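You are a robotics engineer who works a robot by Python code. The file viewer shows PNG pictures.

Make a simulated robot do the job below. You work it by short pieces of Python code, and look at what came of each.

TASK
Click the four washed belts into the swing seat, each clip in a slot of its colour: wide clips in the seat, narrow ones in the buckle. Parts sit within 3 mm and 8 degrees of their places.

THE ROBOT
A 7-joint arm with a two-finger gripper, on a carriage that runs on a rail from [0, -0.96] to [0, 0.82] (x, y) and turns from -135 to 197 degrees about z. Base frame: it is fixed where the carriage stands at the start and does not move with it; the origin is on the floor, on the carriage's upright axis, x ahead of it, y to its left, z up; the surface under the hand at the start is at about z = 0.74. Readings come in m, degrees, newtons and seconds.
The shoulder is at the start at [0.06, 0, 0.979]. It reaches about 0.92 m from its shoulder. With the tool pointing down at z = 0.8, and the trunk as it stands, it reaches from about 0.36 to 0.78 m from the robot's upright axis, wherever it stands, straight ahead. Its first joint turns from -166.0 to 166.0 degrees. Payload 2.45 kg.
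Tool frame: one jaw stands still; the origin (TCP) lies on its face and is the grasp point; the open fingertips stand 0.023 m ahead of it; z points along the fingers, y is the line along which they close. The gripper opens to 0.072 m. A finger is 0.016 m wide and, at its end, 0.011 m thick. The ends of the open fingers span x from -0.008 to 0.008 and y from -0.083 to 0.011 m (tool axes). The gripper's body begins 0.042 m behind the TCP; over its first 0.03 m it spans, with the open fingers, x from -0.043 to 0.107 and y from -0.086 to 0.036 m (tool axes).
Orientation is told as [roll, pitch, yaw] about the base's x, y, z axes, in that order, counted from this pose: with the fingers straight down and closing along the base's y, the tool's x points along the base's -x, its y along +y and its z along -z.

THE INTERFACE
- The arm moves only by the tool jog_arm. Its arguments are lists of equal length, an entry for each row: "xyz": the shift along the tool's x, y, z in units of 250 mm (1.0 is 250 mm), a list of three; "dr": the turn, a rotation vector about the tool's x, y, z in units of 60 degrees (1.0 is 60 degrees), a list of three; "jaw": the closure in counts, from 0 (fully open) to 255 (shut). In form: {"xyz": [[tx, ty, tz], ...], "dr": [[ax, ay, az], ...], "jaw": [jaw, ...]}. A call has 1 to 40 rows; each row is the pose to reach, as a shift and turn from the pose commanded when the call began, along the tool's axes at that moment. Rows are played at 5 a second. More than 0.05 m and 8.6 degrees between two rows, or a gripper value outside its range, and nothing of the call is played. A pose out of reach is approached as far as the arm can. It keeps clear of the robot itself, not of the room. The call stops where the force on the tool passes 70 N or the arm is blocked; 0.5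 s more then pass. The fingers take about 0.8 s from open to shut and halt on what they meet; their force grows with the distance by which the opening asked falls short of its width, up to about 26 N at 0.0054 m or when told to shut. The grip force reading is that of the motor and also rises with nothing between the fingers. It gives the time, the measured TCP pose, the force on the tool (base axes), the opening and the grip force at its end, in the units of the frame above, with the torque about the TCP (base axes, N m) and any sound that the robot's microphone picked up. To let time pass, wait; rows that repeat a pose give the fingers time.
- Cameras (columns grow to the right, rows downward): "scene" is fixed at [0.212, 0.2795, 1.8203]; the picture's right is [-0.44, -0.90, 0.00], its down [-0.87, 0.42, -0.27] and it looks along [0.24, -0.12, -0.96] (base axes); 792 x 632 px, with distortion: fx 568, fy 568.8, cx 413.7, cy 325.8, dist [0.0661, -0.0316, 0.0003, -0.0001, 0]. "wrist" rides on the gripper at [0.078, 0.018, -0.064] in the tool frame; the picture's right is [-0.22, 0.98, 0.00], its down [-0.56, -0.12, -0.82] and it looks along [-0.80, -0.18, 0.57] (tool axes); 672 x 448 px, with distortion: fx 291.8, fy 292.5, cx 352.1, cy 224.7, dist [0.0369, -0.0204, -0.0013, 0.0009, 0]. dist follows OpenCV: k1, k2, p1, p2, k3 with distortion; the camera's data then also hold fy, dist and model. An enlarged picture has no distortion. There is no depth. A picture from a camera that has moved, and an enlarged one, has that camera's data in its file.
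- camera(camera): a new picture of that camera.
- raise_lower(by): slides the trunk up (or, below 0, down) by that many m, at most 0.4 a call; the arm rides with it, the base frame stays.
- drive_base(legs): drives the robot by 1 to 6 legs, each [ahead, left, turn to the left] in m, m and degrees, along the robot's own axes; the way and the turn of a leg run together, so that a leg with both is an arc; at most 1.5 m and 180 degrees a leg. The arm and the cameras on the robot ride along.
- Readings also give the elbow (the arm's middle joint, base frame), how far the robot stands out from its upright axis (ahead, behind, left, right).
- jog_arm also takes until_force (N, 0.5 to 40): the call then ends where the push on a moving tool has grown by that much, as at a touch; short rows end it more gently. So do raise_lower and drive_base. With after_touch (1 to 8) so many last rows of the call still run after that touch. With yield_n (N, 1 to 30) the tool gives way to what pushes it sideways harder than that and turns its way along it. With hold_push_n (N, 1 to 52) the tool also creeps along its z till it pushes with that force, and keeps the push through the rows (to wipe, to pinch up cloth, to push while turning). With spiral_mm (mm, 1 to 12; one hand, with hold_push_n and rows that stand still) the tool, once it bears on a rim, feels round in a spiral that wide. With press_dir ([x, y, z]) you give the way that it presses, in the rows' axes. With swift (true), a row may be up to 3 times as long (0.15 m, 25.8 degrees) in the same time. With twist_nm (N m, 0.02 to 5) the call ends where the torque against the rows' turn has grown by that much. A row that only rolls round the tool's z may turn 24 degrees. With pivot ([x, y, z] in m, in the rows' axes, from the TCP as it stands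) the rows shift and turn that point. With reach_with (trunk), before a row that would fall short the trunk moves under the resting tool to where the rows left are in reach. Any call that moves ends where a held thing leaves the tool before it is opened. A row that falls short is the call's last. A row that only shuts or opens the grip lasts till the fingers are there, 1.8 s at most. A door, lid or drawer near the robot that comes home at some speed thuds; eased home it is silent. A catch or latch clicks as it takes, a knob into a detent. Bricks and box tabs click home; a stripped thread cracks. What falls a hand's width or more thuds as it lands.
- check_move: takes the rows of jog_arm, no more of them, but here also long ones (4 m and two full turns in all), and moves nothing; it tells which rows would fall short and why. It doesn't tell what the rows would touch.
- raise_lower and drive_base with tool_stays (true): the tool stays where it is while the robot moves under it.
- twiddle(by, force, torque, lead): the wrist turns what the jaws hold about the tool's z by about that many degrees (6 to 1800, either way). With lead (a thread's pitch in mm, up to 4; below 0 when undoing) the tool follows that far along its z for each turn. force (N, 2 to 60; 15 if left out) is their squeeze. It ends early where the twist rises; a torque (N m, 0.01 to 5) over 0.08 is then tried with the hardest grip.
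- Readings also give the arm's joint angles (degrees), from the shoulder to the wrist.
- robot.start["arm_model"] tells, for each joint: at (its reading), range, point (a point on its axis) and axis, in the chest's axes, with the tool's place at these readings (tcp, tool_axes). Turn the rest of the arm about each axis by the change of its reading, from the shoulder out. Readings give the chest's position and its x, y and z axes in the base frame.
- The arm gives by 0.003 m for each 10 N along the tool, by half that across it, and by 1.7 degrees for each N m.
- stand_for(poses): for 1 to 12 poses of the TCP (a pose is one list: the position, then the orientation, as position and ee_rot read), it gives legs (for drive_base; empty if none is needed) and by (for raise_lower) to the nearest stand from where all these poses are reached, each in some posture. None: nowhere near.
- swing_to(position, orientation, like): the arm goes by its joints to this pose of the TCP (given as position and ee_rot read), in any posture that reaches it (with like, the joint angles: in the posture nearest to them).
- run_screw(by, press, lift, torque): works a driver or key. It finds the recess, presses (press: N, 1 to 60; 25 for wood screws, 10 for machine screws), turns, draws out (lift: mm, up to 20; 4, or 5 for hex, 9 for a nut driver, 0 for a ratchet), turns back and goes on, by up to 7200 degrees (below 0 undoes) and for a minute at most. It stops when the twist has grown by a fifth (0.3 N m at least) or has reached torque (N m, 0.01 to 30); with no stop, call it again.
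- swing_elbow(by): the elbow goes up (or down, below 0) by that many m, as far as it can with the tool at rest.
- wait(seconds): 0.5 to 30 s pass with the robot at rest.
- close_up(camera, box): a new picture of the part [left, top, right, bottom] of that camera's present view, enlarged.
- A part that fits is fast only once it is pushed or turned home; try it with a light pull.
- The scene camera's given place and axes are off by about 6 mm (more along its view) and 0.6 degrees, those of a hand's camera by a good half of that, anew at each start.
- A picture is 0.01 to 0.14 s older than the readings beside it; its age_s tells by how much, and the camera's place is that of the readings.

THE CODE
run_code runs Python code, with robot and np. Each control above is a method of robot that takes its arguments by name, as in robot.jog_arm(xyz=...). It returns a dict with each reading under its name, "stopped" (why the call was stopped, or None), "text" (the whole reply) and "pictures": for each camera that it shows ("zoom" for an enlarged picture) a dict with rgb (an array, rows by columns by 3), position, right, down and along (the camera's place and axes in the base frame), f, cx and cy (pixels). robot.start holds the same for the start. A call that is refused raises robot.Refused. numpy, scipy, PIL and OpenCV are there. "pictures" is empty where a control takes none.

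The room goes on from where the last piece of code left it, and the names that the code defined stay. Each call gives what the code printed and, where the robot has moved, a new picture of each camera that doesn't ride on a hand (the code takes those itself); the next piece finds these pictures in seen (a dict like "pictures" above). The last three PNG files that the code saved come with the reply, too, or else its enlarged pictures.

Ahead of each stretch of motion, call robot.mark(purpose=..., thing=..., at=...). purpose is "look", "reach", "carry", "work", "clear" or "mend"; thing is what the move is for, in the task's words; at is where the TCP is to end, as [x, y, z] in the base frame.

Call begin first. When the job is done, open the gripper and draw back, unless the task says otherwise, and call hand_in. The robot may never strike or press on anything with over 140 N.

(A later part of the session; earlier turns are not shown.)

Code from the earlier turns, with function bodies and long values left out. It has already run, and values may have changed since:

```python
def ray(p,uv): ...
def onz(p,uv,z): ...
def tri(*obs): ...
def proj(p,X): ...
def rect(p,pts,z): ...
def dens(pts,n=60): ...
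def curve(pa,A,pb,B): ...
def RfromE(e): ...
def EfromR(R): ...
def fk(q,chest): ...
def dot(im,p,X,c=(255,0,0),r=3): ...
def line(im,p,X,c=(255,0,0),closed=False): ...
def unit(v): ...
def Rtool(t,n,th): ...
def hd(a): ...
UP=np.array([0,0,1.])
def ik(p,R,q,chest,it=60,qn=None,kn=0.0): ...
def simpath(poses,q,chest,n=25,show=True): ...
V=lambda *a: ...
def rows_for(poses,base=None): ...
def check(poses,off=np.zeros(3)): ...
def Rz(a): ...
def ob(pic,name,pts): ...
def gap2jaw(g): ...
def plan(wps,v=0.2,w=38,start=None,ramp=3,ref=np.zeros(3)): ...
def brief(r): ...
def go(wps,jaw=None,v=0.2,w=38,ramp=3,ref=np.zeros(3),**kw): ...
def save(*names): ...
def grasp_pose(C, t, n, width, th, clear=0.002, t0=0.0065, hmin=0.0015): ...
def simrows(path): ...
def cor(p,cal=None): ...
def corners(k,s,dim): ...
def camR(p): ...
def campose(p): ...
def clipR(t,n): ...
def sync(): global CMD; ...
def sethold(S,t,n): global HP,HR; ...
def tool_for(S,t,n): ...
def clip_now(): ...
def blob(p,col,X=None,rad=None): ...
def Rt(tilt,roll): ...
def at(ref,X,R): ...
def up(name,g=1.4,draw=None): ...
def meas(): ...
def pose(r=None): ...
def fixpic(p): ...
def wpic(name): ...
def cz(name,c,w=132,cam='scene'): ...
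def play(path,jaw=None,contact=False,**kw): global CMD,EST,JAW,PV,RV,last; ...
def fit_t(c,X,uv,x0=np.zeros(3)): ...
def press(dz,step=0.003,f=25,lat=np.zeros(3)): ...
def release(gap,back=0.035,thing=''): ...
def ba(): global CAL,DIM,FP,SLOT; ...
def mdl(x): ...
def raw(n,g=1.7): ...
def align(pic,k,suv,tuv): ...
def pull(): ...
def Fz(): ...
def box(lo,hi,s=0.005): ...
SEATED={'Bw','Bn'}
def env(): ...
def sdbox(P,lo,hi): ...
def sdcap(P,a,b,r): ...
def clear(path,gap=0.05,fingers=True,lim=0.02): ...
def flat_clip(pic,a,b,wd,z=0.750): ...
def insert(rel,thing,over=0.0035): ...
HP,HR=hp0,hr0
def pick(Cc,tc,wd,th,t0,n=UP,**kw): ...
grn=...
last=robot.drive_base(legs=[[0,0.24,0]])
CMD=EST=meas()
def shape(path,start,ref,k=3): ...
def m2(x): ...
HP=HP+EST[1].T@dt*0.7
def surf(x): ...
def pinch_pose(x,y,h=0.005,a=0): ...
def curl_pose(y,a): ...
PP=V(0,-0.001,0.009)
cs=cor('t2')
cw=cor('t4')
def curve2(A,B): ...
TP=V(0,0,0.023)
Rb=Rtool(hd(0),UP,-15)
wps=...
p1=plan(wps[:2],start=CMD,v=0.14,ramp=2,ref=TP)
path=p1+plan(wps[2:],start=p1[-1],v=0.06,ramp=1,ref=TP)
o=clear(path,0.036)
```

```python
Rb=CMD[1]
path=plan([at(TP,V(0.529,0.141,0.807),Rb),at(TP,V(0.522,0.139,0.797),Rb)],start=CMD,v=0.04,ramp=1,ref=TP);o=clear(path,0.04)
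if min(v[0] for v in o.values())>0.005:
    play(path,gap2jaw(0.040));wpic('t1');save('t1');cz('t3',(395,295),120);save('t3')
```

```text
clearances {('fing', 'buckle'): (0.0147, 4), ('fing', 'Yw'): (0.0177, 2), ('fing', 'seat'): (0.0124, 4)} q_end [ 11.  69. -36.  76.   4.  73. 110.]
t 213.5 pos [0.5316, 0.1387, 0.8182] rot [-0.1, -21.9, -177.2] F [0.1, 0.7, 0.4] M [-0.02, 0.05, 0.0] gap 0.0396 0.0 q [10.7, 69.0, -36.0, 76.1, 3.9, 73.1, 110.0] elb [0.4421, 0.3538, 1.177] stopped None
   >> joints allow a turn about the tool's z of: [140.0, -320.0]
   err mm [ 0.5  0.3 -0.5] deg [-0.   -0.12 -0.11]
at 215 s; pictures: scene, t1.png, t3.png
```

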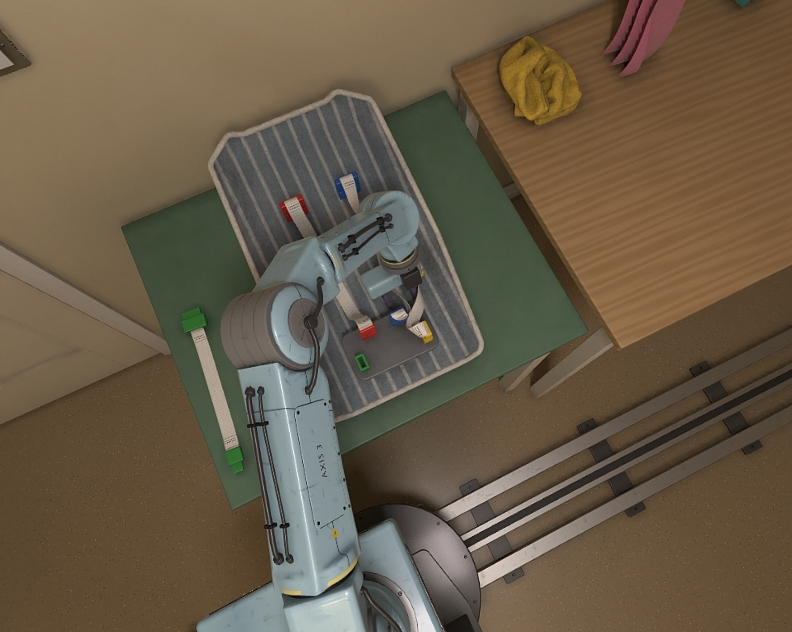

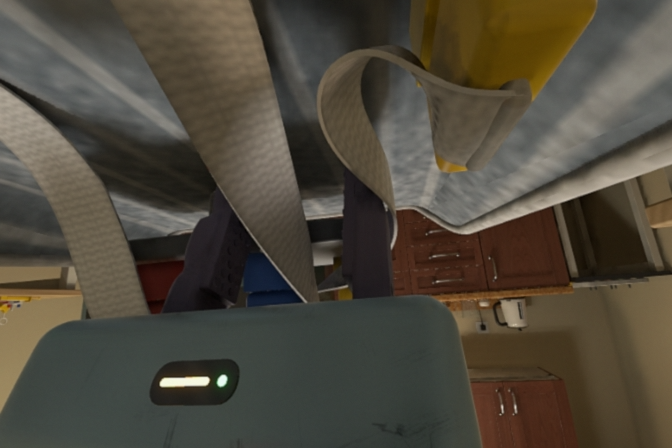

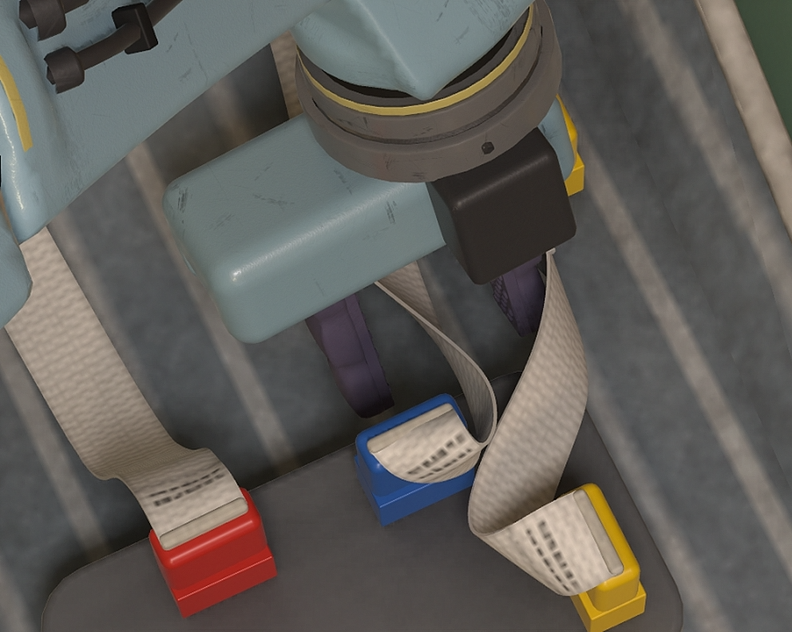

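```python
path=[at(TP,V(0.523,0.149,0.802),Rb),at(TP,V(0.524,0.158,0.807),Rb),at(TP,V(0.524,0.158,0.807),Rb)]
play(path,[gap2jaw(0.03),gap2jaw(0.02),255])
go([at(PP,V(0.533,0.167,0.875),Rtool(hd(3),UP,-10)),at(PP,V(0.523,0.181,0.928),Rtool(hd(1),UP,8))],v=0.12,ramp=2,ref=PP)
go([at(PP,V(0.538,0.189,0.936),Rtool(hd(1),UP,14))],v=0.025,ramp=0,ref=PP,until_force=3)
wpic('t1');save('t1');cz('t3',(395,295),120);save('t3')
```

```text
t 215.9 pos [0.5323, 0.1578, 0.8266] rot [-0.1, -21.9, -177.2] F [-0.5, 0.4, -0.4] M [-0.01, -0.01, -0.01] gap 0.0015 24.8 q [8.5, 67.2, -36.3, 78.8, 4.2, 72.6, 110.7] elb [0.4378, 0.3711, 1.1861] stopped None
   >> joints allow a turn about the tool's z of: [140.0, -330.0]
   err mm [-0.6 -0.1 -1. ] deg [ 0.01 -0.08 -0.1 ]
t 218.0 pos [0.5219, 0.1775, 0.9361] rot [-0.3, 8.1, -179.2] F [-0.7, 0.1, 0.3] M [0.01, 0.01, -0.01] gap 0.0015 26.2 q [12.7, 42.2, -27.8, 103.2, 27.9, 44.0, 103.3] elb [0.3489, 0.3684, 1.3381] stopped None
   >> joints allow a turn about the tool's z of: [150.0, -350.0]
   err mm [ 0.6 -1.1 -0.5] deg [ 0.27 -0.07 -0.19]
t 219.6 pos [0.5357, 0.1872, 0.9436] rot [0.0, 13.7, -179.0] F [-0.4, -0.4, -0.5] M [0.01, 0.02, 0.0] gap 0.0015 25.3 q [14.5, 40.2, -24.0, 104.9, 34.4, 38.7, 100.4] elb [0.3358, 0.3633, 1.3455] stopped None
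   >> joints allow a turn about the tool's z of: [110.0, -360.0]
   err mm [-0.1 -0.4 -0.1] deg [0.03 0.27 0.03]
at 220 s; pictures: scene, t1.png, t3.png
```

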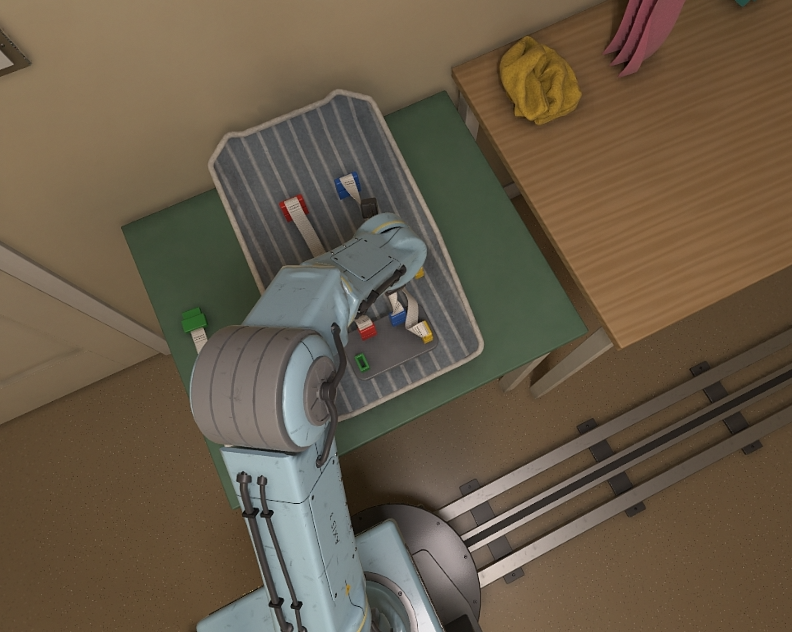

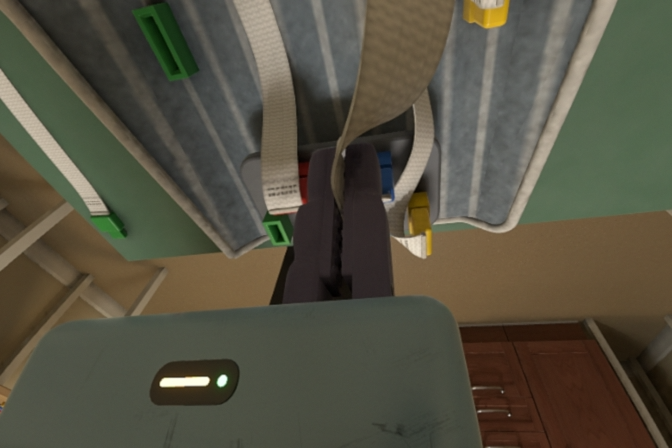

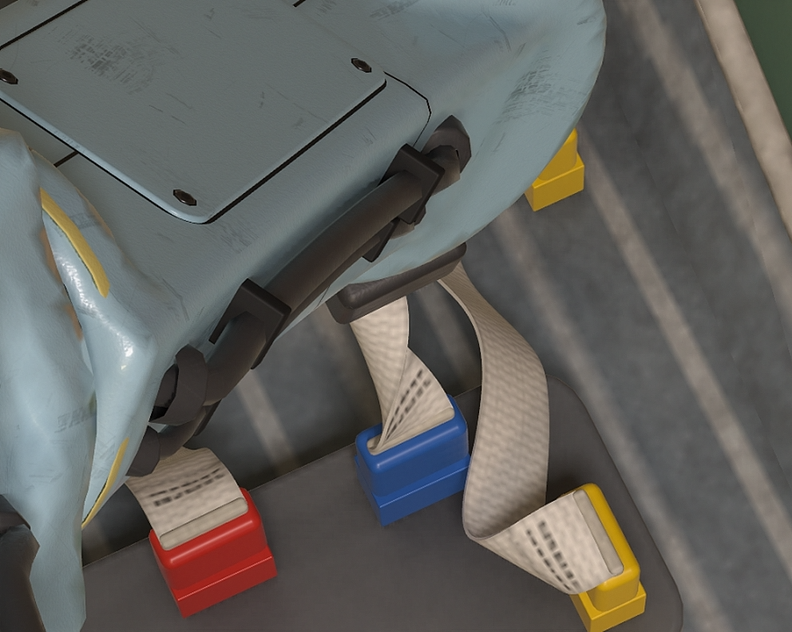

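```python
p,R=CMD
robot.mark(purpose='clear',thing='blue belt',at=list(map(float,p+V(0,-0.014,0.008))))
play([(p,R),(p+V(0,-0.008,0.004),R),(p+V(0,-0.014,0.008),R)],gap2jaw(0.058))
wpic('t1');save('t1')
Cc=V(0.6745,0.535,0.747);tc=hd(-4.5)
pg,Rg=grasp_pose(Cc-UP*0.007,tc,UP,0.044,54,0.004,t0=0.0065,hmin=0.002)
grn[0]=('g',V(0.58,0.45,0.91),Rt(35,0));grn[1]=('pickGw',pg,Rg)
simpath(grn,np.array(last['joint angles']),np.array(last['chest position']));print(check([(a,b) for _,a,b in grn])['text'])
path=plan([(V(0.58,0.43,0.925),Rt(33,0)),(pg+V(-0.02,0,0.035),Rg)],start=CMD);print(len(path),check(path)['text']);o=clear(path,0.058,lim=0.03)
```

```text
t 221.5 pos [0.5377, 0.1737, 0.9535] rot [0.1, 14.1, -178.9] F [-0.2, -0.6, -0.6] M [-0.03, 0.02, 0.01] gap 0.0582 0.1 q [15.5, 40.1, -24.6, 103.3, 33.2, 40.6, 99.7] elb [0.3364, 0.3569, 1.3464] stopped None
   >> joints allow a turn about the tool's z of: [150.0, -350.0]
   err mm [1.4 0.8 0.8] deg [-0.14 -0.25  0.07]
g [ 34.  48.  44. 124.  62. -38. 123.] err 0.0001 elbow [0.34 0.3  1.31] wrist [0.476 0.45  1.059]
pickGw [ 24.  79.  43. 108.  40. -72. 150.] err 0.0001 elbow [0.44 0.31 1.11] wrist [0.514 0.522 0.869]
l [ 21.  54.  49. 100. 110. -50.  96.] err 0.0 elbow [0.39 0.36 1.28] wrist [0.584 0.543 1.095]
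m [ 35.  54.  53.  98. 159. -66. 103.] err 0.0001 elbow [0.36 0.28 1.28] wrist [0.598 0.424 1.119]
insGw [ 60.  77.  57.  92. 164. -58. 103.] err 0.0001 elbow [0.29 0.12 1.13] wrist [0.558 0.203 0.965]
u [ 49.  62.  61. 102. 141. -72.  85.] err 0.0001 elbow [0.33 0.19 1.23] wrist [0.574 0.342 1.081]
u2 [ 54.  78.  81. 114. 120. -79.  21.] err 0.0 elbow [0.33 0.15 1.14] wrist [0.524 0.403 1.069]
pickGn [ 45. 109.  88.  92. 141. -99. -52.] err 0.0 elbow [0.36 0.21 0.92] wrist [0.602 0.428 0.904]
v [  53.   75.   88.  127.  124. -102.  -22.] err 0.0001 elbow [0.33 0.16 1.16] wrist [0.461 0.455 1.109]
insGn [  41.   63.   50.  128.  118. -113.   28.] err 0.0 elbow [0.36 0.23 1.22] wrist [0.451 0.437 0.985]
every row is in reach
14 every row is in reach
clearances {} q_end [ 23.  72.  42. 114.  43. -73. 154.]
at 221 s; pictures: scene, t1.png
```

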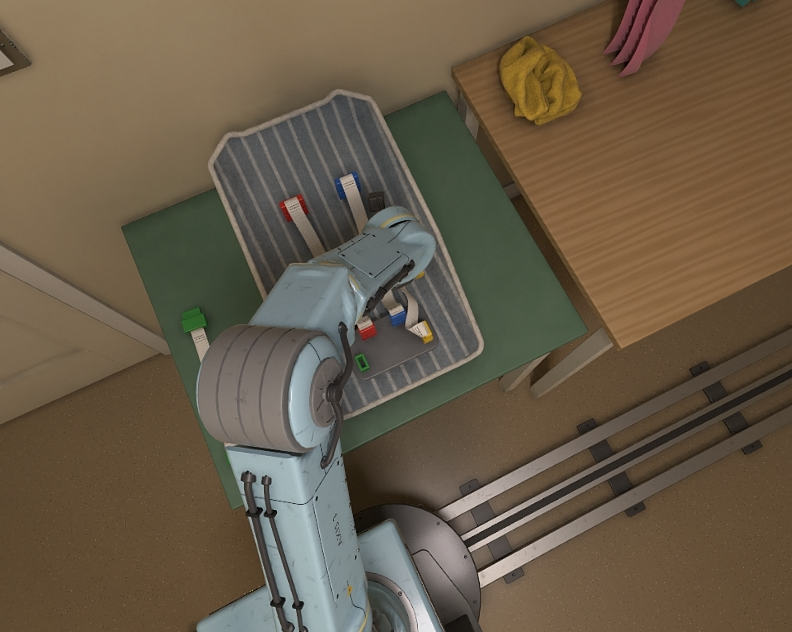

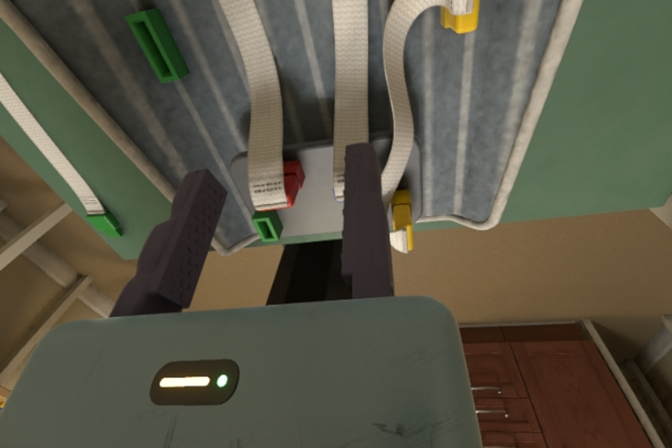

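```python
ch=np.array(last['chest position']);q0=np.array(last['joint angles']);pre=pg+V(-0.02,0,0.042)
for seed in [(-30,62,-30,112,140,70,30),(-40,66,-45,112,130,70,30),(-50,70,-55,112,120,70,30)]:
    q,e=ik(pre,Rg,seed,ch,100);print('start',q.round(1),e)
    simpath(grn[1:],q,ch)
    P=[fk(q0+(q-q0)*s,ch)[:2] for s in np.linspace(0,1,11)];print(np.array([p for p,R in P]).T.round(3))
```

```text
start [-38.1  68.8 -37.3 114.7 164.   52.2  30.5] 9.799287055224004e-05
pickGw [-40.  77. -41. 108. 164.  51.  38.] err 0.0004 elbow [0.39 0.69 1.12] wrist [0.514 0.522 0.869]
l [-10.  43.   0. 100. 152. -19.  54.] err 0.0 elbow [0.36 0.5  1.33] wrist [0.584 0.543 1.095]
m [ 32.  51.  47.  98. 164. -62.  97.] err 0.0005 elbow [0.36 0.3  1.3 ] wrist [0.598 0.424 1.119]
insGw [ 60.  77.  57.  92. 164. -58. 103.] err 0.0001 elbow [0.29 0.12 1.13] wrist [0.558 0.203 0.965]
u [ 49.  62.  61. 102. 141. -72.  85.] err 0.0001 elbow [0.33 0.19 1.23] wrist [0.574 0.342 1.081]
u2 [ 54.  78.  81. 114. 120. -79.  21.] err 0.0 elbow [0.33 0.15 1.14] wrist [0.524 0.403 1.069]
pickGn [ 45. 109.  88.  92. 141. -99. -52.] err 0.0 elbow [0.36 0.21 0.92] wrist [0.602 0.428 0.904]
v [  53.   75.   88.  127.  124. -102.  -22.] err 0.0001 elbow [0.33 0.16 1.16] wrist [0.461 0.455 1.109]
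insGn [  41.   63.   50.  128.  118. -113.   28.] err 0.0 elbow [0.36 0.23 1.22] wrist [0.451 0.437 0.985]
[[0.536 0.563 0.587 0.606 0.622 0.634 0.642 0.647 0.648 0.646 0.64 ]
 [0.175 0.225 0.274 0.319 0.36  0.397 0.429 0.456 0.478 0.496 0.51 ]
 [0.952 0.929 0.908 0.889 0.871 0.855 0.84  0.827 0.816 0.808 0.804]]
start [-43.1  72.9 -44.5 114.7 159.6  52.9  41.2] 4.535657214783354e-06
pickGw [-41.  79. -43. 108. 163.  51.  42.] err 0.0 elbow [0.38 0.7  1.11] wrist [0.514 0.522 0.869]
l [ -8.  43.   3. 100. 148. -19.  59.] err 0.0 elbow [0.36 0.5  1.33] wrist [0.584 0.543 1.095]
m [ 32.  51.  47.  98. 164. -62.  97.] err 0.0005 elbow [0.36 0.3  1.3 ] wrist [0.598 0.424 1.119]
insGw [ 60.  77.  57.  92. 164. -58. 103.] err 0.0001 elbow [0.29 0.12 1.13] wrist [0.558 0.203 0.965]
u [ 49.  62.  61. 102. 141. -72.  85.] err 0.0001 elbow [0.33 0.19 1.23] wrist [0.574 0.342 1.081]
u2 [ 54.  78.  81. 114. 120. -79.  21.] err 0.0 elbow [0.33 0.15 1.14] wrist [0.524 0.403 1.069]
pickGn [ 45. 109.  88.  92. 141. -99. -52.] err 0.0 elbow [0.36 0.21 0.92] wrist [0.602 0.428 0.904]
v [  53.   75.   88.  127.  124. -102.  -22.] err 0.0001 elbow [0.33 0.16 1.16] wrist [0.461 0.455 1.109]
insGn [  41.   63.   50.  128.  118. -113.   28.] err 0.0 elbow [0.36 0.23 1.22] wrist [0.451 0.437 0.985]
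[[0.536 0.561 0.583 0.6   0.615 0.626 0.634 0.639 0.642 0.642 0.64 ]
 [0.175 0.224 0.271 0.315 0.355 0.391 0.423 0.45  0.473 0.493 0.51 ]
 [0.952 0.926 0.902 0.88  0.861 0.843 0.827 0.815 0.807 0.803 0.804]]
start [-47.4  77.4 -50.9 114.7 155.4  54.2  51. ] 2.8627291422905176e-07
pickGw [-45.  83. -49. 108. 159.  52.  52.] err 0.0 elbow [0.37 0.72 1.08] wrist [0.514 0.522 0.869]
l [ -3.  43.  10. 100. 136. -23.  69.] err 0.0 elbow [0.37 0.47 1.33] wrist [0.584 0.543 1.095]
m [ 32.  51.  47.  98. 164. -62.  97.] err 0.0005 elbow [0.36 0.3  1.3 ] wrist [0.598 0.424 1.119]
insGw [ 60.  77.  57.  92. 164. -58. 103.] err 0.0001 elbow [0.29 0.12 1.13] wrist [0.558 0.203 0.965]
u [ 49.  62.  61. 102. 141. -72.  85.] err 0.0001 elbow [0.33 0.19 1.23] wrist [0.574 0.342 1.081]
u2 [ 54.  78.  81. 114. 120. -79.  21.] err 0.0 elbow [0.33 0.15 1.14] wrist [0.524 0.403 1.069]
pickGn [ 45. 109.  88.  92. 141. -99. -52.] err 0.0 elbow [0.36 0.21 0.92] wrist [0.602 0.428 0.904]
v [  53.   75.   88.  127.  124. -102.  -22.] err 0.0001 elbow [0.33 0.16 1.16] wrist [0.461 0.455 1.109]
insGn [  41.   63.   50.  128.  118. -113.   28.] err 0.0 elbow [0.36 0.23 1.22] wrist [0.451 0.437 0.985]
[[0.536 0.559 0.579 0.594 0.607 0.617 0.625 0.631 0.636 0.639 0.64 ]
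 [0.175 0.223 0.269 0.312 0.351 0.385 0.416 0.443 0.467 0.489 0.51 ]
 [0.952 0.923 0.896 0.872 0.85  0.83  0.815 0.804 0.798 0.798 0.804]]
at 221 s; pictures: none, as the robot has not moved
```

```python
robot.mark(purpose='reach',thing='green belt, wide clip',at=list(map(float,pg)))
play(path)
cz('y3',Cc+tc*0.008,190,'wrist');save('y3');cz('t3',(360,265),230);save('t3')
```

```text
t 225.2 pos [0.6409, 0.5102, 0.7976] rot [0.0, 53.8, 175.8] F [-0.3, 0.1, 0.1] M [0.02, 0.01, -0.01] gap 0.0582 0.1 q [21.8, 71.6, 40.5, 114.3, 42.5, -72.4, 155.7] elb [0.4348, 0.3273, 1.1604] stopped None
   >> joints allow a turn about the tool's z of: [70.0, -360.0]
   err mm [-0.7  0.5  0.1] deg [0.07 0.15 0.3 ]
at 225 s; pictures: scene, y3.png, t3.png
```

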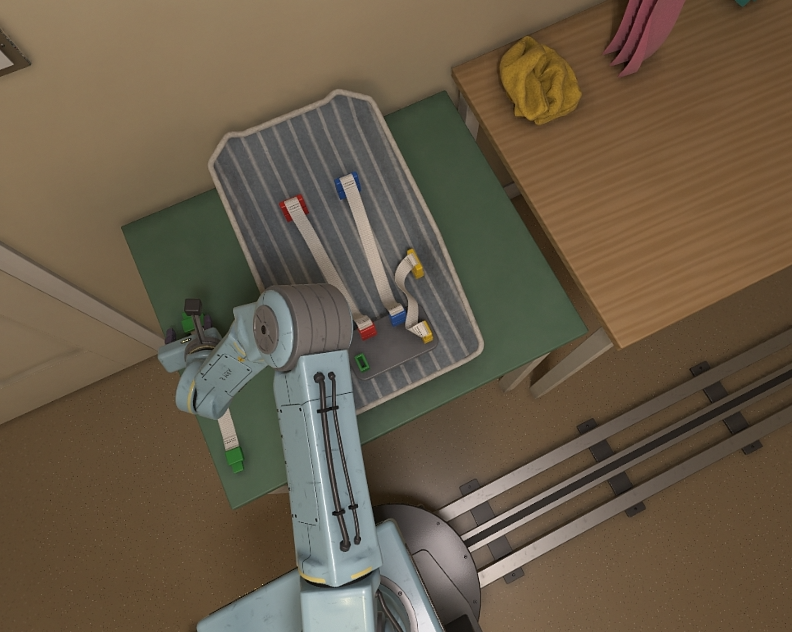

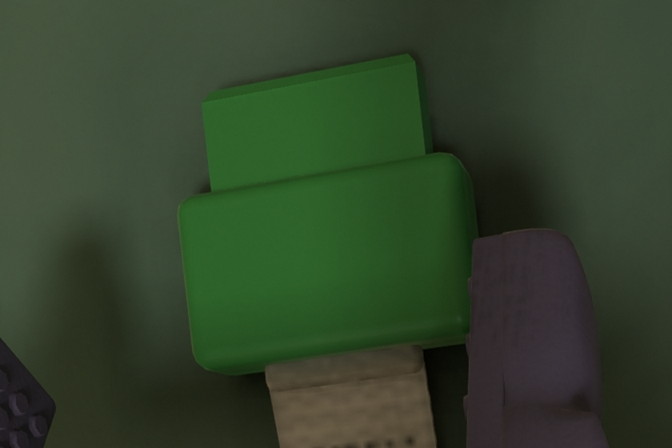

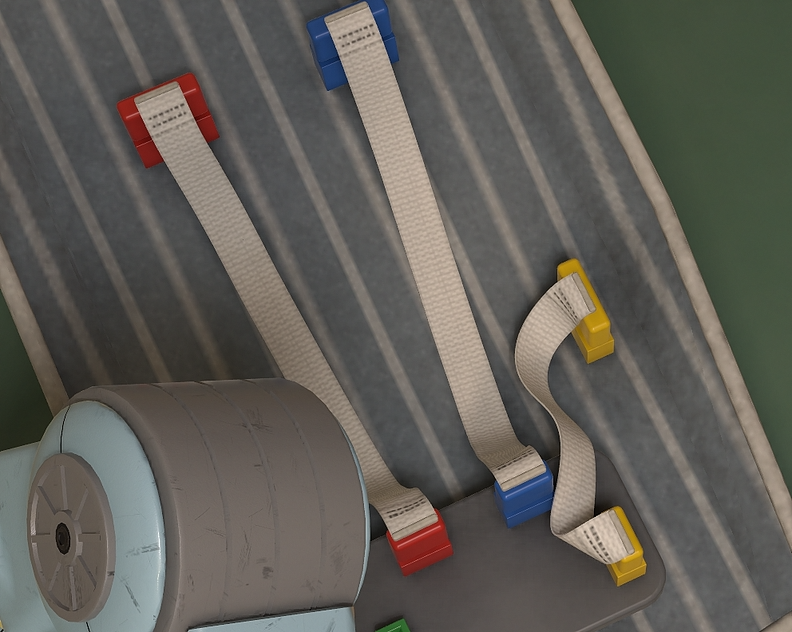

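```python
C0=Cc.copy();Cc,tc=flat_clip('y3',(201,103),(415,62),0.034)
if np.linalg.norm(Cc-C0)<0.006: pick(Cc,tc,0.044,54,0.0065)
```

```text
width 0.03382924226676787 z by size 0.7492453735966855 centre [0.6754 0.5362 0.747 ] heading -4.941731515320924
t 226.5 pos [0.6629, 0.5125, 0.762] rot [0.0, 53.9, 175.4] F [1.0, -0.3, 0.2] M [0.01, -0.05, -0.02] gap 0.0582 0.1 q [20.0, 76.4, 39.1, 107.2, 40.5, -70.1, 154.2] elb [0.4435, 0.335, 1.1253] stopped None
   >> joints allow a turn about the tool's z of: [70.0, -360.0]
   err mm [ 1.3 -0.4  0.5] deg [0.02 0.05 0.28]
t 227.5 pos [0.6628, 0.5127, 0.7622] rot [0.0, 54.0, 174.9] F [0.0, -0.5, 0.0] M [0.01, 0.01, -0.03] gap 0.0435 25.8 q [19.9, 76.4, 39.2, 107.2, 41.0, -70.5, 154.4] elb [0.4494, 0.3375, 1.1261] stopped None
   >> mean force: [-0.07, 0.0, 0.08]
   >> joints allow a turn about the tool's z of: [70.0, -360.0]
   err mm [0.3 0.8 0.6] deg [-0.03 -0.01 -0.29]
at 228 s; pictures: scene, g2.png
```

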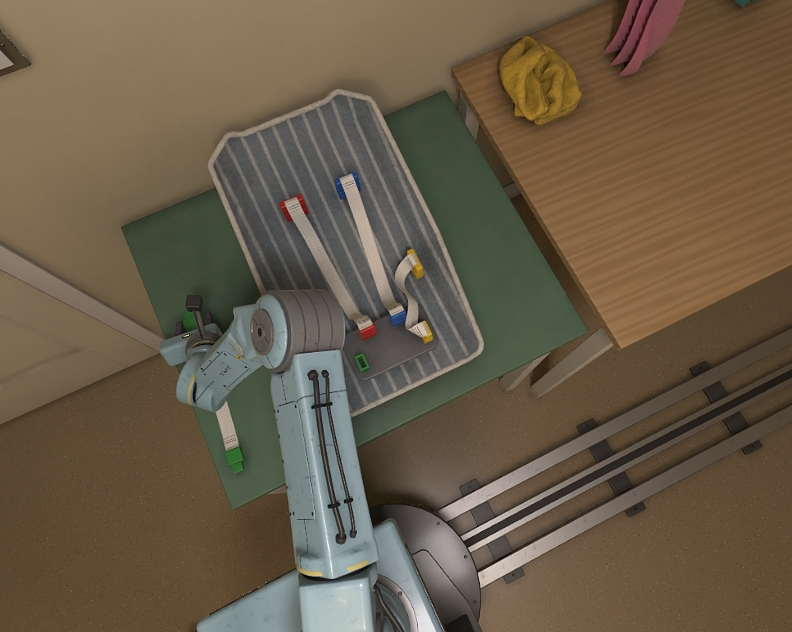

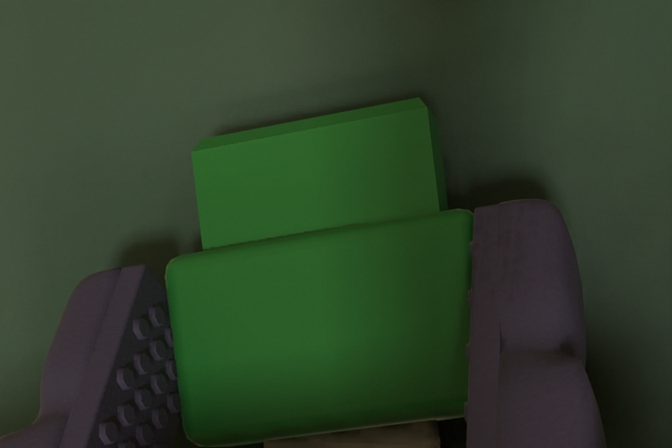

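```python
Cc,tc=flat_clip('g2',(192,152),(427,107),0.034)
sethold(Cc+tc*0.013,unit(np.cross(UP,EST[1][:,1])),UP);HP[1]=-0.022;HG=HP-HR[:,0]*0.030
sy=SLOT['Gw'];ya=np.degrees(sy[3])
wps=[at(HG,V(0.665,0.532,0.84),Rtool(hd(-5),UP,45)),at(HG,V(0.675,0.527,0.91),Rtool(hd(-8),UP,30)),at(HG,V(0.645,0.505,0.945),Rtool(hd(-25),UP,12)),at(HG,V(0.60,0.445,0.93),Rtool(hd(-55),UP,-10)),
     at(HG,V(0.585,0.36,0.885),Rtool(hd(-84),UP,-30)),tool_for(sy[:3]+V(0,0,0.022),-UP,hd(-90+ya))]
path=plan(wps,v=0.14,start=CMD,ref=HG);fin=tool_for(sy[:3]-UP*0.003,-UP,hd(-90+ya));print(len(path),check(path+[fin])['text']);simrows(path);o=clear(path[1:]+[fin],0.044,lim=0.03)
```

```text
width 0.03342426971989077 z by size 0.7480219984272322 centre [0.6749 0.5335 0.747 ] heading -4.908923705679842
held [ 0.0017 -0.0212  0.0286] theta 53.98617515374496
24 every row is in reach
0 [0.662 0.513 0.767] [ 20.  76.  39. 108.  41. -70. 154.] 0.0 [0.45 0.34 1.13]
4 [0.672 0.509 0.857] [ 20.  61.  40. 108.  57. -50. 137.] 0.0 [0.42 0.35 1.23]
8 [0.672 0.494 0.943] [ 18.  50.  39.  95. 127. -45.  82.] 0.0 [0.38 0.37 1.3 ]
12 [0.622 0.456 0.946] [ 24.  49.  41.  93. 155. -61.  87.] 0.0 [0.37 0.34 1.3 ]
16 [0.583 0.402 0.923] [ 40.  56.  51.  95. 164. -66. 100.] 0.0001 [0.35 0.25 1.26]
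20 [0.563 0.334 0.872] [ 57.  70.  60.  95. 164. -62. 108.] 0.0001 [0.3  0.14 1.18]
23 [0.559 0.31  0.84 ] [ 61.  76.  60.  93. 164. -60. 106.] 0.0 [0.28 0.12 1.14]
clearances {('fing', 'table'): (0.0205, 0), ('cam', 'Bn'): (0.0245, 22), ('cam', 'buckle'): (0.0158, 23), ('fing', 'Gw'): (-0.0001, 23), ('cam', 'seat'): (0.0184, 23), ('fing', 'seat'): (0.0118, 23), ('flange', 'Rn'): (0.0291, 23)} q_end [ 60.  78.  58.  92. 162. -59. 105.]
at 228 s; pictures: scene
```

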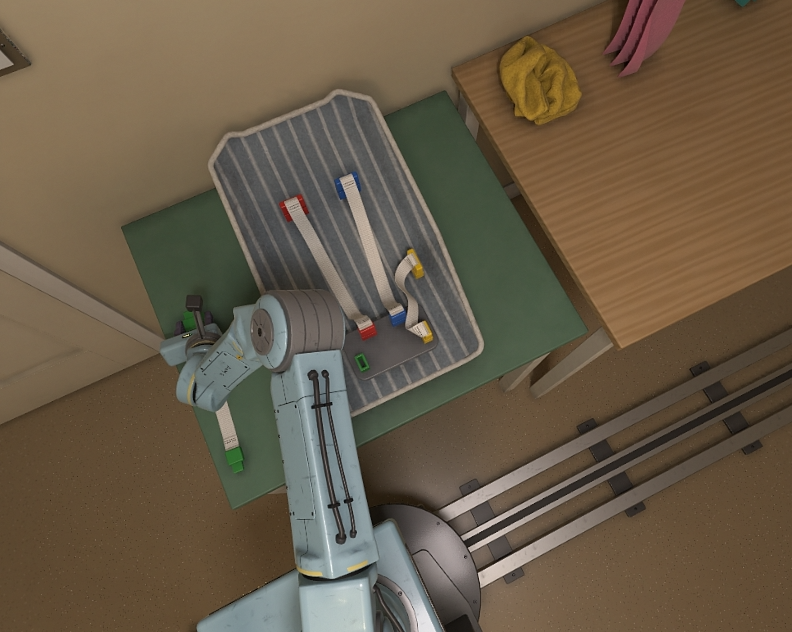

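```python
robot.mark(purpose='carry',thing='green belt, wide clip',at=list(map(float,path[-1][0])))
play(path)
wpic('i0');up('i0',1.2,draw='Gw');cz('b3',(290,105),190,'wrist');raw('b3',1.6)
```

```text
t 232.9 pos [0.5585, 0.308, 0.8389] rot [-0.2, -36.1, 89.5] F [0.6, 0.1, 0.6] M [0.0, -0.03, 0.02] gap 0.0435 25.5 q [65.0, 84.2, 71.4, 93.4, 151.5, -69.1, 119.7] elb [0.2659, 0.0985, 1.0871] stopped None
   >> joints allow a turn about the tool's z of: [60.0, -330.0]
   err mm [-0.5 -1.1  0.1] deg [ 0.04 -0.14 -0.23]
at 233 s; pictures: scene, i0.png, b3r.png
```

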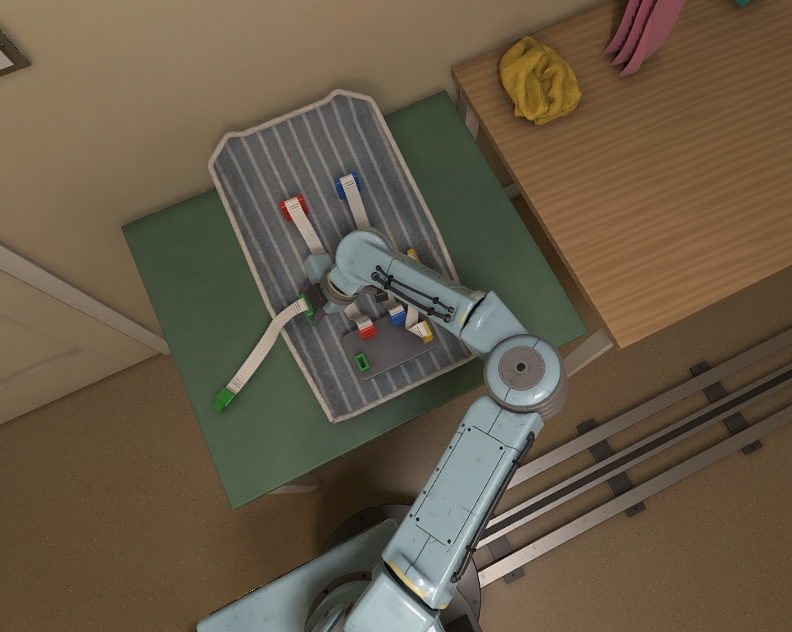

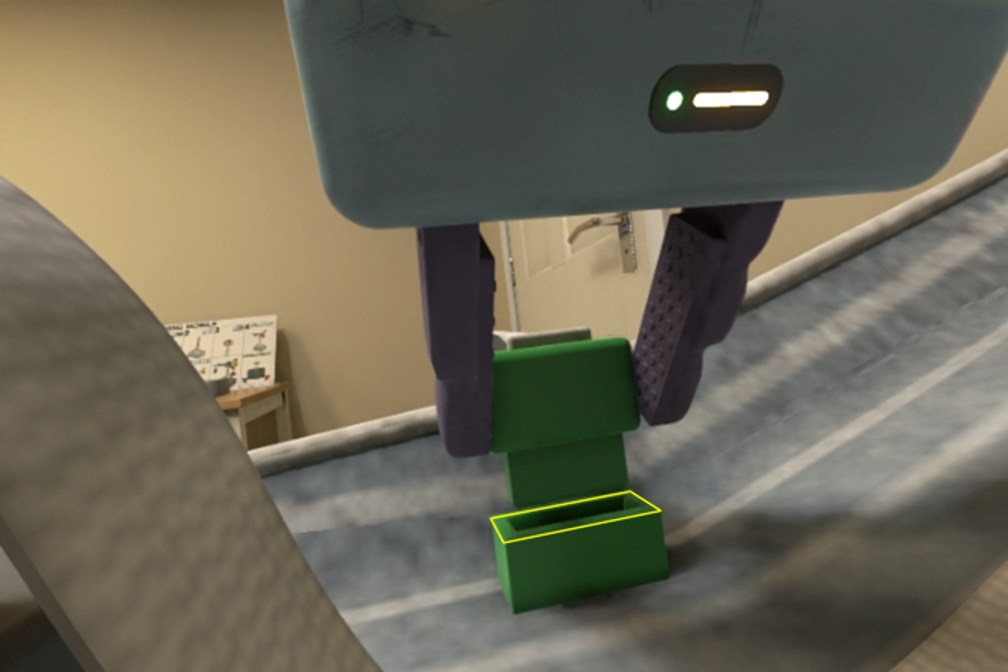

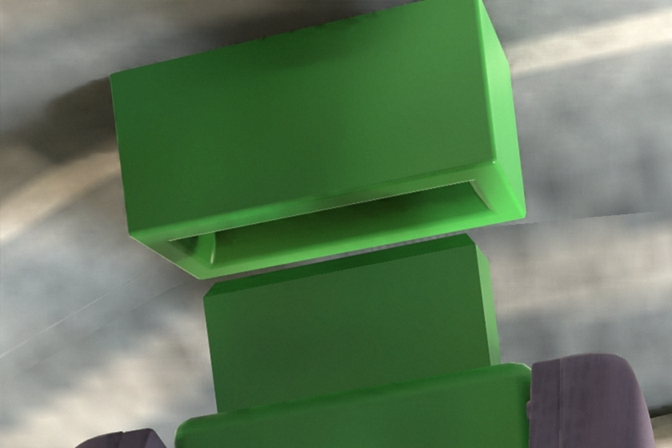

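```python
rel=align('b3','Gw',[(202,280),(128,236),(495,160),(526,217)],[(203,297),(476,247),(489,263)])
ok=insert(rel,'green belt, wide clip into the seat');print(ok)
cz('i5',(290,135),220,'wrist');up('i5',1.4);cz('i2',(230,392),100);save('i2')
```

```text
slot shift [0.4103 0.9701 0.2611] 1.0 tongue shift [-0.0458  1.7268 -0.6767] 0.6 
to go (picture) [  0.6346  -0.1778 -21.1404] to go (model) [  0.1784   0.5789 -22.0782]
t 234.9 pos [0.5594, 0.3087, 0.8183] rot [-0.5, -36.5, 89.7] F [2.5, 2.6, 10.4] M [0.19, 0.07, 0.02] gap 0.0435 25.7 q [64.6, 86.2, 70.1, 92.3, 150.4, -67.7, 118.0] elb [0.2688, 0.1007, 1.0714] stopped None
   >> mean force: [1.23, 2.29, 11.23]
   >> joints allow a turn about the tool's z of: [70.0, -320.0]
   >> heard: snap
   err mm [0.2 0.  4.1] deg [ 0.45 -0.32 -0.17]
shoulder [0.5813 0.3243 0.7951]
t 235.9 pos [0.5594, 0.3088, 0.8184] rot [-0.4, -36.4, 89.5] F [4.5, 0.4, -2.1] M [0.16, -0.03, -0.07] gap 0.0435 25.3 q [64.6, 85.9, 70.0, 92.6, 150.3, -67.5, 118.1] elb [0.2694, 0.0982, 1.0783] stopped None
   >> mean force: [4.76, 0.61, -2.91]
   >> joints allow a turn about the tool's z of: [60.0, -320.0]
   err mm [ 0.4  0.3 -1.2] deg [ 0.35 -0.28 -0.27]
shoulder [0.5815 0.3244 0.7954]
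t 236.8 pos [0.5594, 0.3089, 0.8184] rot [-0.4, -36.3, 89.4] F [5.1, 0.7, -4.5] M [0.11, -0.08, -0.05] gap 0.0435 26.1 q [64.6, 85.9, 69.9, 92.7, 150.2, -67.4, 118.2] elb [0.2694, 0.0982, 1.0783] stopped None
   >> mean force: [5.27, 0.67, -5.15]
   >> joints allow a turn about the tool's z of: [60.0, -320.0]
   err mm [ 0.4  0.3 -2.2] deg [ 0.26 -0.27 -0.35]
shoulder [0.5815 0.3244 0.7954]
True
at 237 s; pictures: scene, i5.png, i2.png
```

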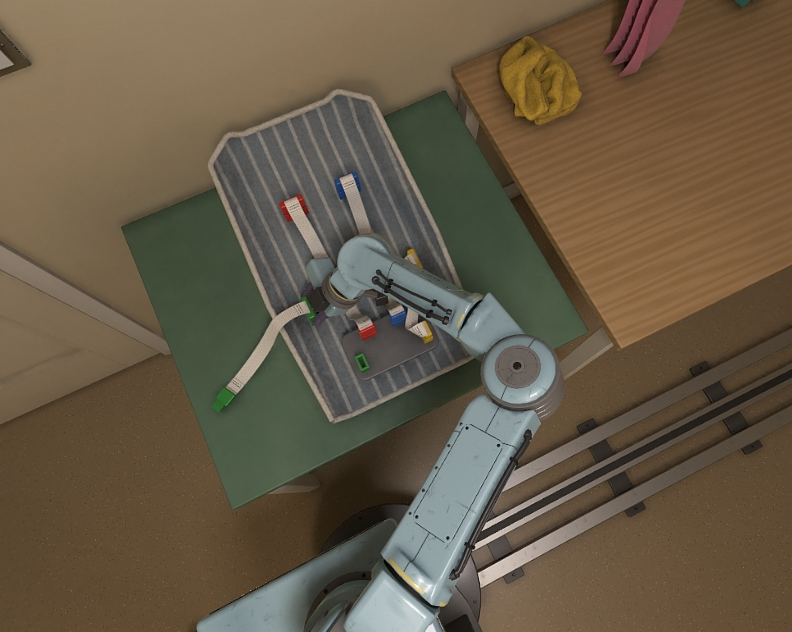

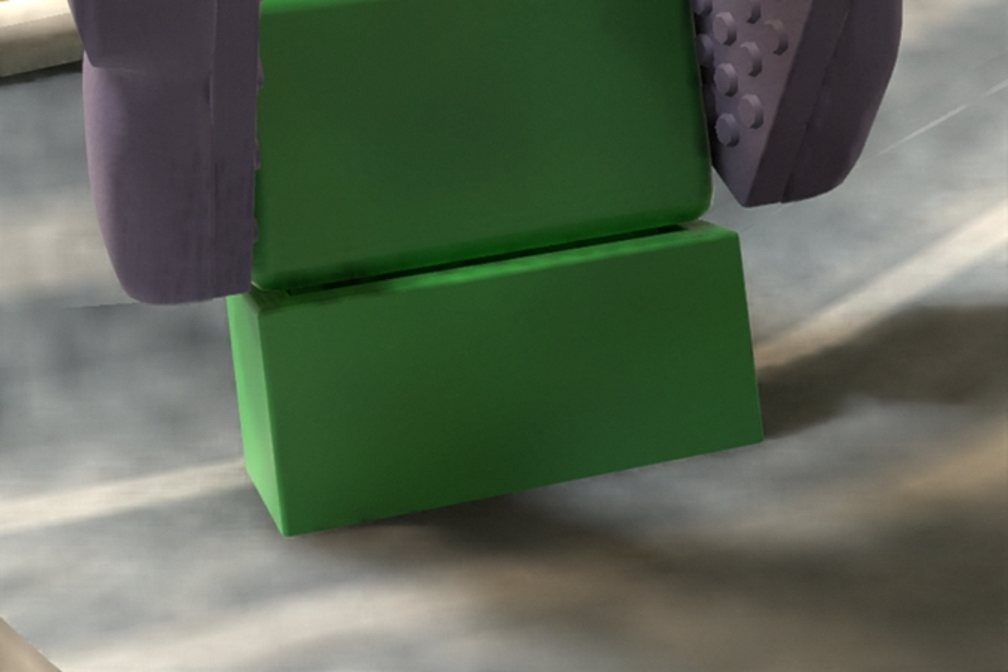

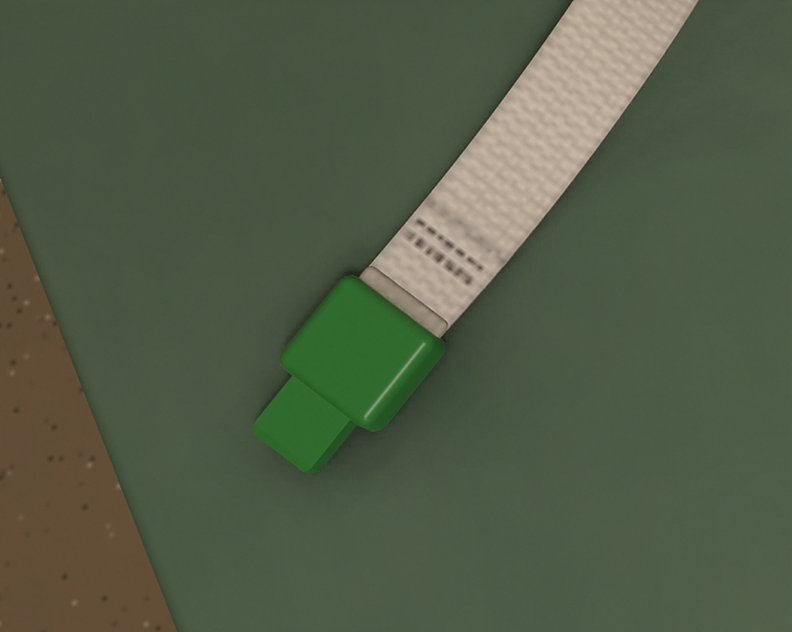

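```python
SEATED.add('Gw');print(rect(cor('i2'),[(351,271),(445,338),(369,428),(276,360)],0.753))
Cc,tc=flat_clip('i2',(311,467),(254,424),0.018)
release(0.054,back=0.06,thing='green belt, wide clip')
for th in (40,43):
    pg,Rg=grasp_pose(Cc-UP*0.007,tc,UP,0.028,th,0.005,t0=0.0045,hmin=0.002)
    ch=np.array(last['chest position']);q0=np.array(last['joint angles']);pre=pg+V(0,0,0.05)-tc*0.008
    for seed in [(0,62,0,95,10,55,20),(-20,62,-20,95,30,55,20)]:
        q,e=ik(pre,Rg,seed,ch,100);print(th,'start',q.round(1),e)
        simpath([('pick',pg,Rg),('v',V(0.48,0.43,0.93),Rtool(hd(125),UP,-10)),('w',V(0.455,0.31,0.9),Rtool(-UP,hd(120),th)),('insGn',V(0.451,0.298,0.868),Rtool(-UP,hd(90),th))],q,ch)
        P=[fk(q0+(q-q0)*s,ch)[:2] for s in np.linspace(0,1,11)];print(np.array([p for p,R in P]).T.round(3))
        keep=last;last=dict(last);last['joint angles']=q;clear([(pre,Rg),(pg,Rg)],0.044,fingers=False,lim=0.04);last=keep
```

```text
(array([0.5113, 0.5342, 0.753 ]), [28.7, 26.8, 28.5, 26.6], [-150.3, 116.6, 29.3, -63.0])
width 0.01769017134385326 z by size 0.7311987493567798 centre [0.512  0.5356 0.747 ] heading 118.65176624136386
t 238.8 pos [0.5551, 0.2743, 0.8781] rot [-0.2, -35.8, 89.8] F [0.4, -0.4, -0.4] M [-0.01, -0.02, -0.01] gap 0.0535 0.1 q [67.7, 82.4, 75.0, 90.8, 156.3, -77.2, 120.1] elb [0.2509, 0.0899, 1.101] stopped None
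   >> joints allow a turn about the tool's z of: [60.0, -340.0]
   err mm [-0.3  0.2 -0.5] deg [-0.24 -0.12  0.18]
40 start [ 8.6 59.4  8.9 97.2 17.5 60.3 14.9] 2.7746782006239455e-07
pick [ 8. 65.  9. 95. 20. 56. 14.] err 0.0 elbow [0.44 0.4  1.19] wrist [0.59  0.433 0.904]
v [-20.  32. -24. 126.   9.  21.  36.] err 0.0 elbow [0.3  0.52 1.38] wrist [0.462 0.456 1.109]
w [-36.  54. -49. 140.  27. -30.  58.] err 0.0 elbow [0.36 0.63 1.28] wrist [0.385 0.43  1.017]
insGn [-43.  71. -60. 128.  35.  11.  58.] err 0.0001 elbow [0.37 0.69 1.17] wrist [0.451 0.437 0.985]
[[0.555 0.59  0.623 0.653 0.677 0.688 0.684 0.662 0.627 0.583 0.537]
 [0.275 0.289 0.304 0.325 0.357 0.398 0.443 0.485 0.516 0.531 0.529]
 [0.877 0.839 0.814 0.8   0.796 0.796 0.798 0.8   0.801 0.805 0.815]]
clearances {('wrist', 'seat'): (0.0308, 1), ('fore', 'seat'): (0.0307, 1)} q_end [ 8. 65.  9. 95. 20. 56. 14.]
40 start [-2.4 59.3 -7.2 97.2 28.7 69.5  1.3] 5.301723373187726e-05
pick [-2. 65. -6. 95. 32. 65. -0.] err 0.0 elbow [0.44 0.46 1.19] wrist [0.59  0.433 0.904]
v [-29.  35. -37. 126.  29.  25.  16.] err 0.0 elbow [0.3  0.56 1.37] wrist [0.462 0.456 1.109]
w [-27.  48. -37. 140.  46. -36.  39.] err 0.0 elbow [0.36 0.58 1.31] wrist [0.385 0.43  1.017]
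insGn [-46.  78. -66. 128.  60.  19.  31.] err 0.0 elbow [0.36 0.71 1.13] wrist [0.451 0.437 0.985]
[[0.555 0.588 0.617 0.643 0.663 0.671 0.666 0.646 0.614 0.576 0.537]
 [0.275 0.297 0.317 0.341 0.372 0.409 0.449 0.486 0.513 0.527 0.529]
 [0.877 0.83  0.796 0.774 0.763 0.76  0.762 0.767 0.776 0.791 0.815]]
clearances {('wrist', 'seat'): (0.0308, 1), ('fore', 'seat'): (0.0307, 1)} q_end [-2. 65. -6. 95. 32. 65. -0.]
43 start [ 9.9 60.6  9.9 95.9 16.7 63.4 13.4] 6.701671966575175e-07
pick [ 9. 67. 10. 94. 19. 59. 12.] err 0.0 elbow [0.44 0.39 1.19] wrist [0.593 0.426 0.897]
v [-20.  32. -24. 126.   9.  21.  36.] err 0.0 elbow [0.3  0.52 1.38] wrist [0.462 0.456 1.109]
w [-34.  52. -47. 140.  25. -27.  56.] err 0.0 elbow [0.36 0.61 1.29] wrist [0.389 0.425 1.024]
insGn [-41.  68. -58. 128.  34.  10.  58.] err 0.0001 elbow [0.37 0.68 1.19] wrist [0.451 0.431 0.992]
[[0.555 0.591 0.625 0.656 0.68  0.692 0.687 0.665 0.629 0.584 0.538]
 [0.275 0.288 0.302 0.323 0.354 0.395 0.441 0.484 0.515 0.53  0.528]
 [0.877 0.839 0.814 0.801 0.797 0.798 0.8   0.801 0.802 0.805 0.814]]
clearances {('flange', 'seat'): (0.0317, 1), ('wrist', 'seat'): (0.0208, 1), ('fore', 'seat'): (0.0207, 1), ('body', 'table'): (0.0399, 1), ('block', 'table'): (0.0376, 1)} q_end [ 9. 67. 10. 94. 19. 59. 12.]
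43 start [-0.9 60.3 -6.1 95.9 27.5 72.6  0.1] 2.9237043407827903e-07
pick [-1. 66. -5. 94. 31. 69. -1.] err 0.0 elbow [0.45 0.45 1.19] wrist [0.593 0.426 0.897]
v [-29.  35. -37. 126.  29.  25.  16.] err 0.0 elbow [0.3  0.56 1.37] wrist [0.462 0.456 1.109]
w [-25.  46. -36. 140.  44. -33.  37.] err 0.0 elbow [0.35 0.56 1.32] wrist [0.389 0.425 1.024]
insGn [-44.  73. -64. 128.  59.  16.  31.] err 0.0 elbow [0.37 0.7  1.16] wrist [0.451 0.431 0.992]
[[0.555 0.589 0.62  0.647 0.667 0.676 0.67  0.65  0.616 0.577 0.538]
 [0.275 0.296 0.315 0.338 0.369 0.407 0.448 0.485 0.513 0.527 0.528]
 [0.877 0.831 0.796 0.775 0.765 0.762 0.764 0.768 0.777 0.791 0.814]]
clearances {('flange', 'seat'): (0.0317, 1), ('wrist', 'seat'): (0.0208, 1), ('fore', 'seat'): (0.0207, 1), ('body', 'table'): (0.0399, 1), ('block', 'table'): (0.0376, 1)} q_end [-1. 66. -5. 94. 31. 69. -1.]
at 239 s; pictures: scene
```

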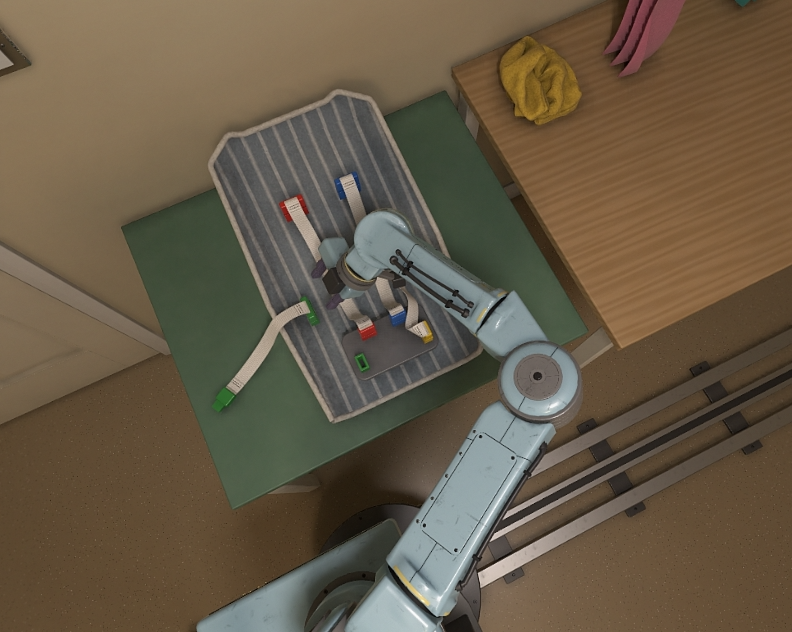

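```python
PV=0.0015**2;RV=0.25**2
pg,Rg=grasp_pose(Cc-UP*0.007,tc,UP,0.028,42,0.005,t0=0.0045,hmin=0.002)
robot.mark(purpose='reach',thing='green belt, narrow clip',at=list(map(float,pg)))
path=plan([(V(0.555,0.30,0.95),Rtool(hd(-70),UP,-25)),(V(0.55,0.37,0.985),Rtool(hd(-45),UP,-10))],start=CMD,w=41,ramp=2);print(len(path),check(path)['text']);o=clear(path,0.054)
play(path,gap2jaw(0.044))
ch=np.array(last['chest position']);q0=np.array(last['joint angles']);hi=V(0.545,0.515,0.93)
q,e=ik(hi,Rg,(10,48,10,100,10,70,15),ch,100);print(q.round(1),e)
P=[fk(q0+(q-q0)*s,ch)[:2] for s in np.linspace(0,1,11)];print(np.array([p for p,R in P]).T.round(3));o=clear(P,0.044,lim=0.05)
```

```text
9 every row is in reach
clearances {} q_end [ 55.  66.  81. 100. 151. -95. 112.]
t 241.0 pos [0.5498, 0.3693, 0.9836] rot [-0.3, -10.1, 135.1] F [0.3, 0.5, -0.6] M [0.01, 0.0, 0.01] gap 0.0437 0.2 q [55.0, 66.5, 81.3, 100.0, 150.8, -94.5, 112.1] elb [0.3068, 0.1609, 1.2169] stopped None
   >> joints allow a turn about the tool's z of: [80.0, -330.0]
   err mm [-0.9 -0.1 -0.8] deg [ 0.21 -0.13  0.04]
[11.  47.8 10.  97.  10.1 74.9 16.6] 1.3154358900883577e-06
[[0.549 0.593 0.636 0.672 0.698 0.707 0.698 0.673 0.634 0.589 0.545]
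 [0.37  0.383 0.396 0.414 0.439 0.471 0.502 0.527 0.539 0.534 0.515]
 [0.984 0.955 0.937 0.928 0.927 0.928 0.927 0.924 0.921 0.921 0.93 ]]
clearances {} q_end [ 46.  95.  97.  97. 154. -98. -39.]
at 241 s; pictures: scene
```

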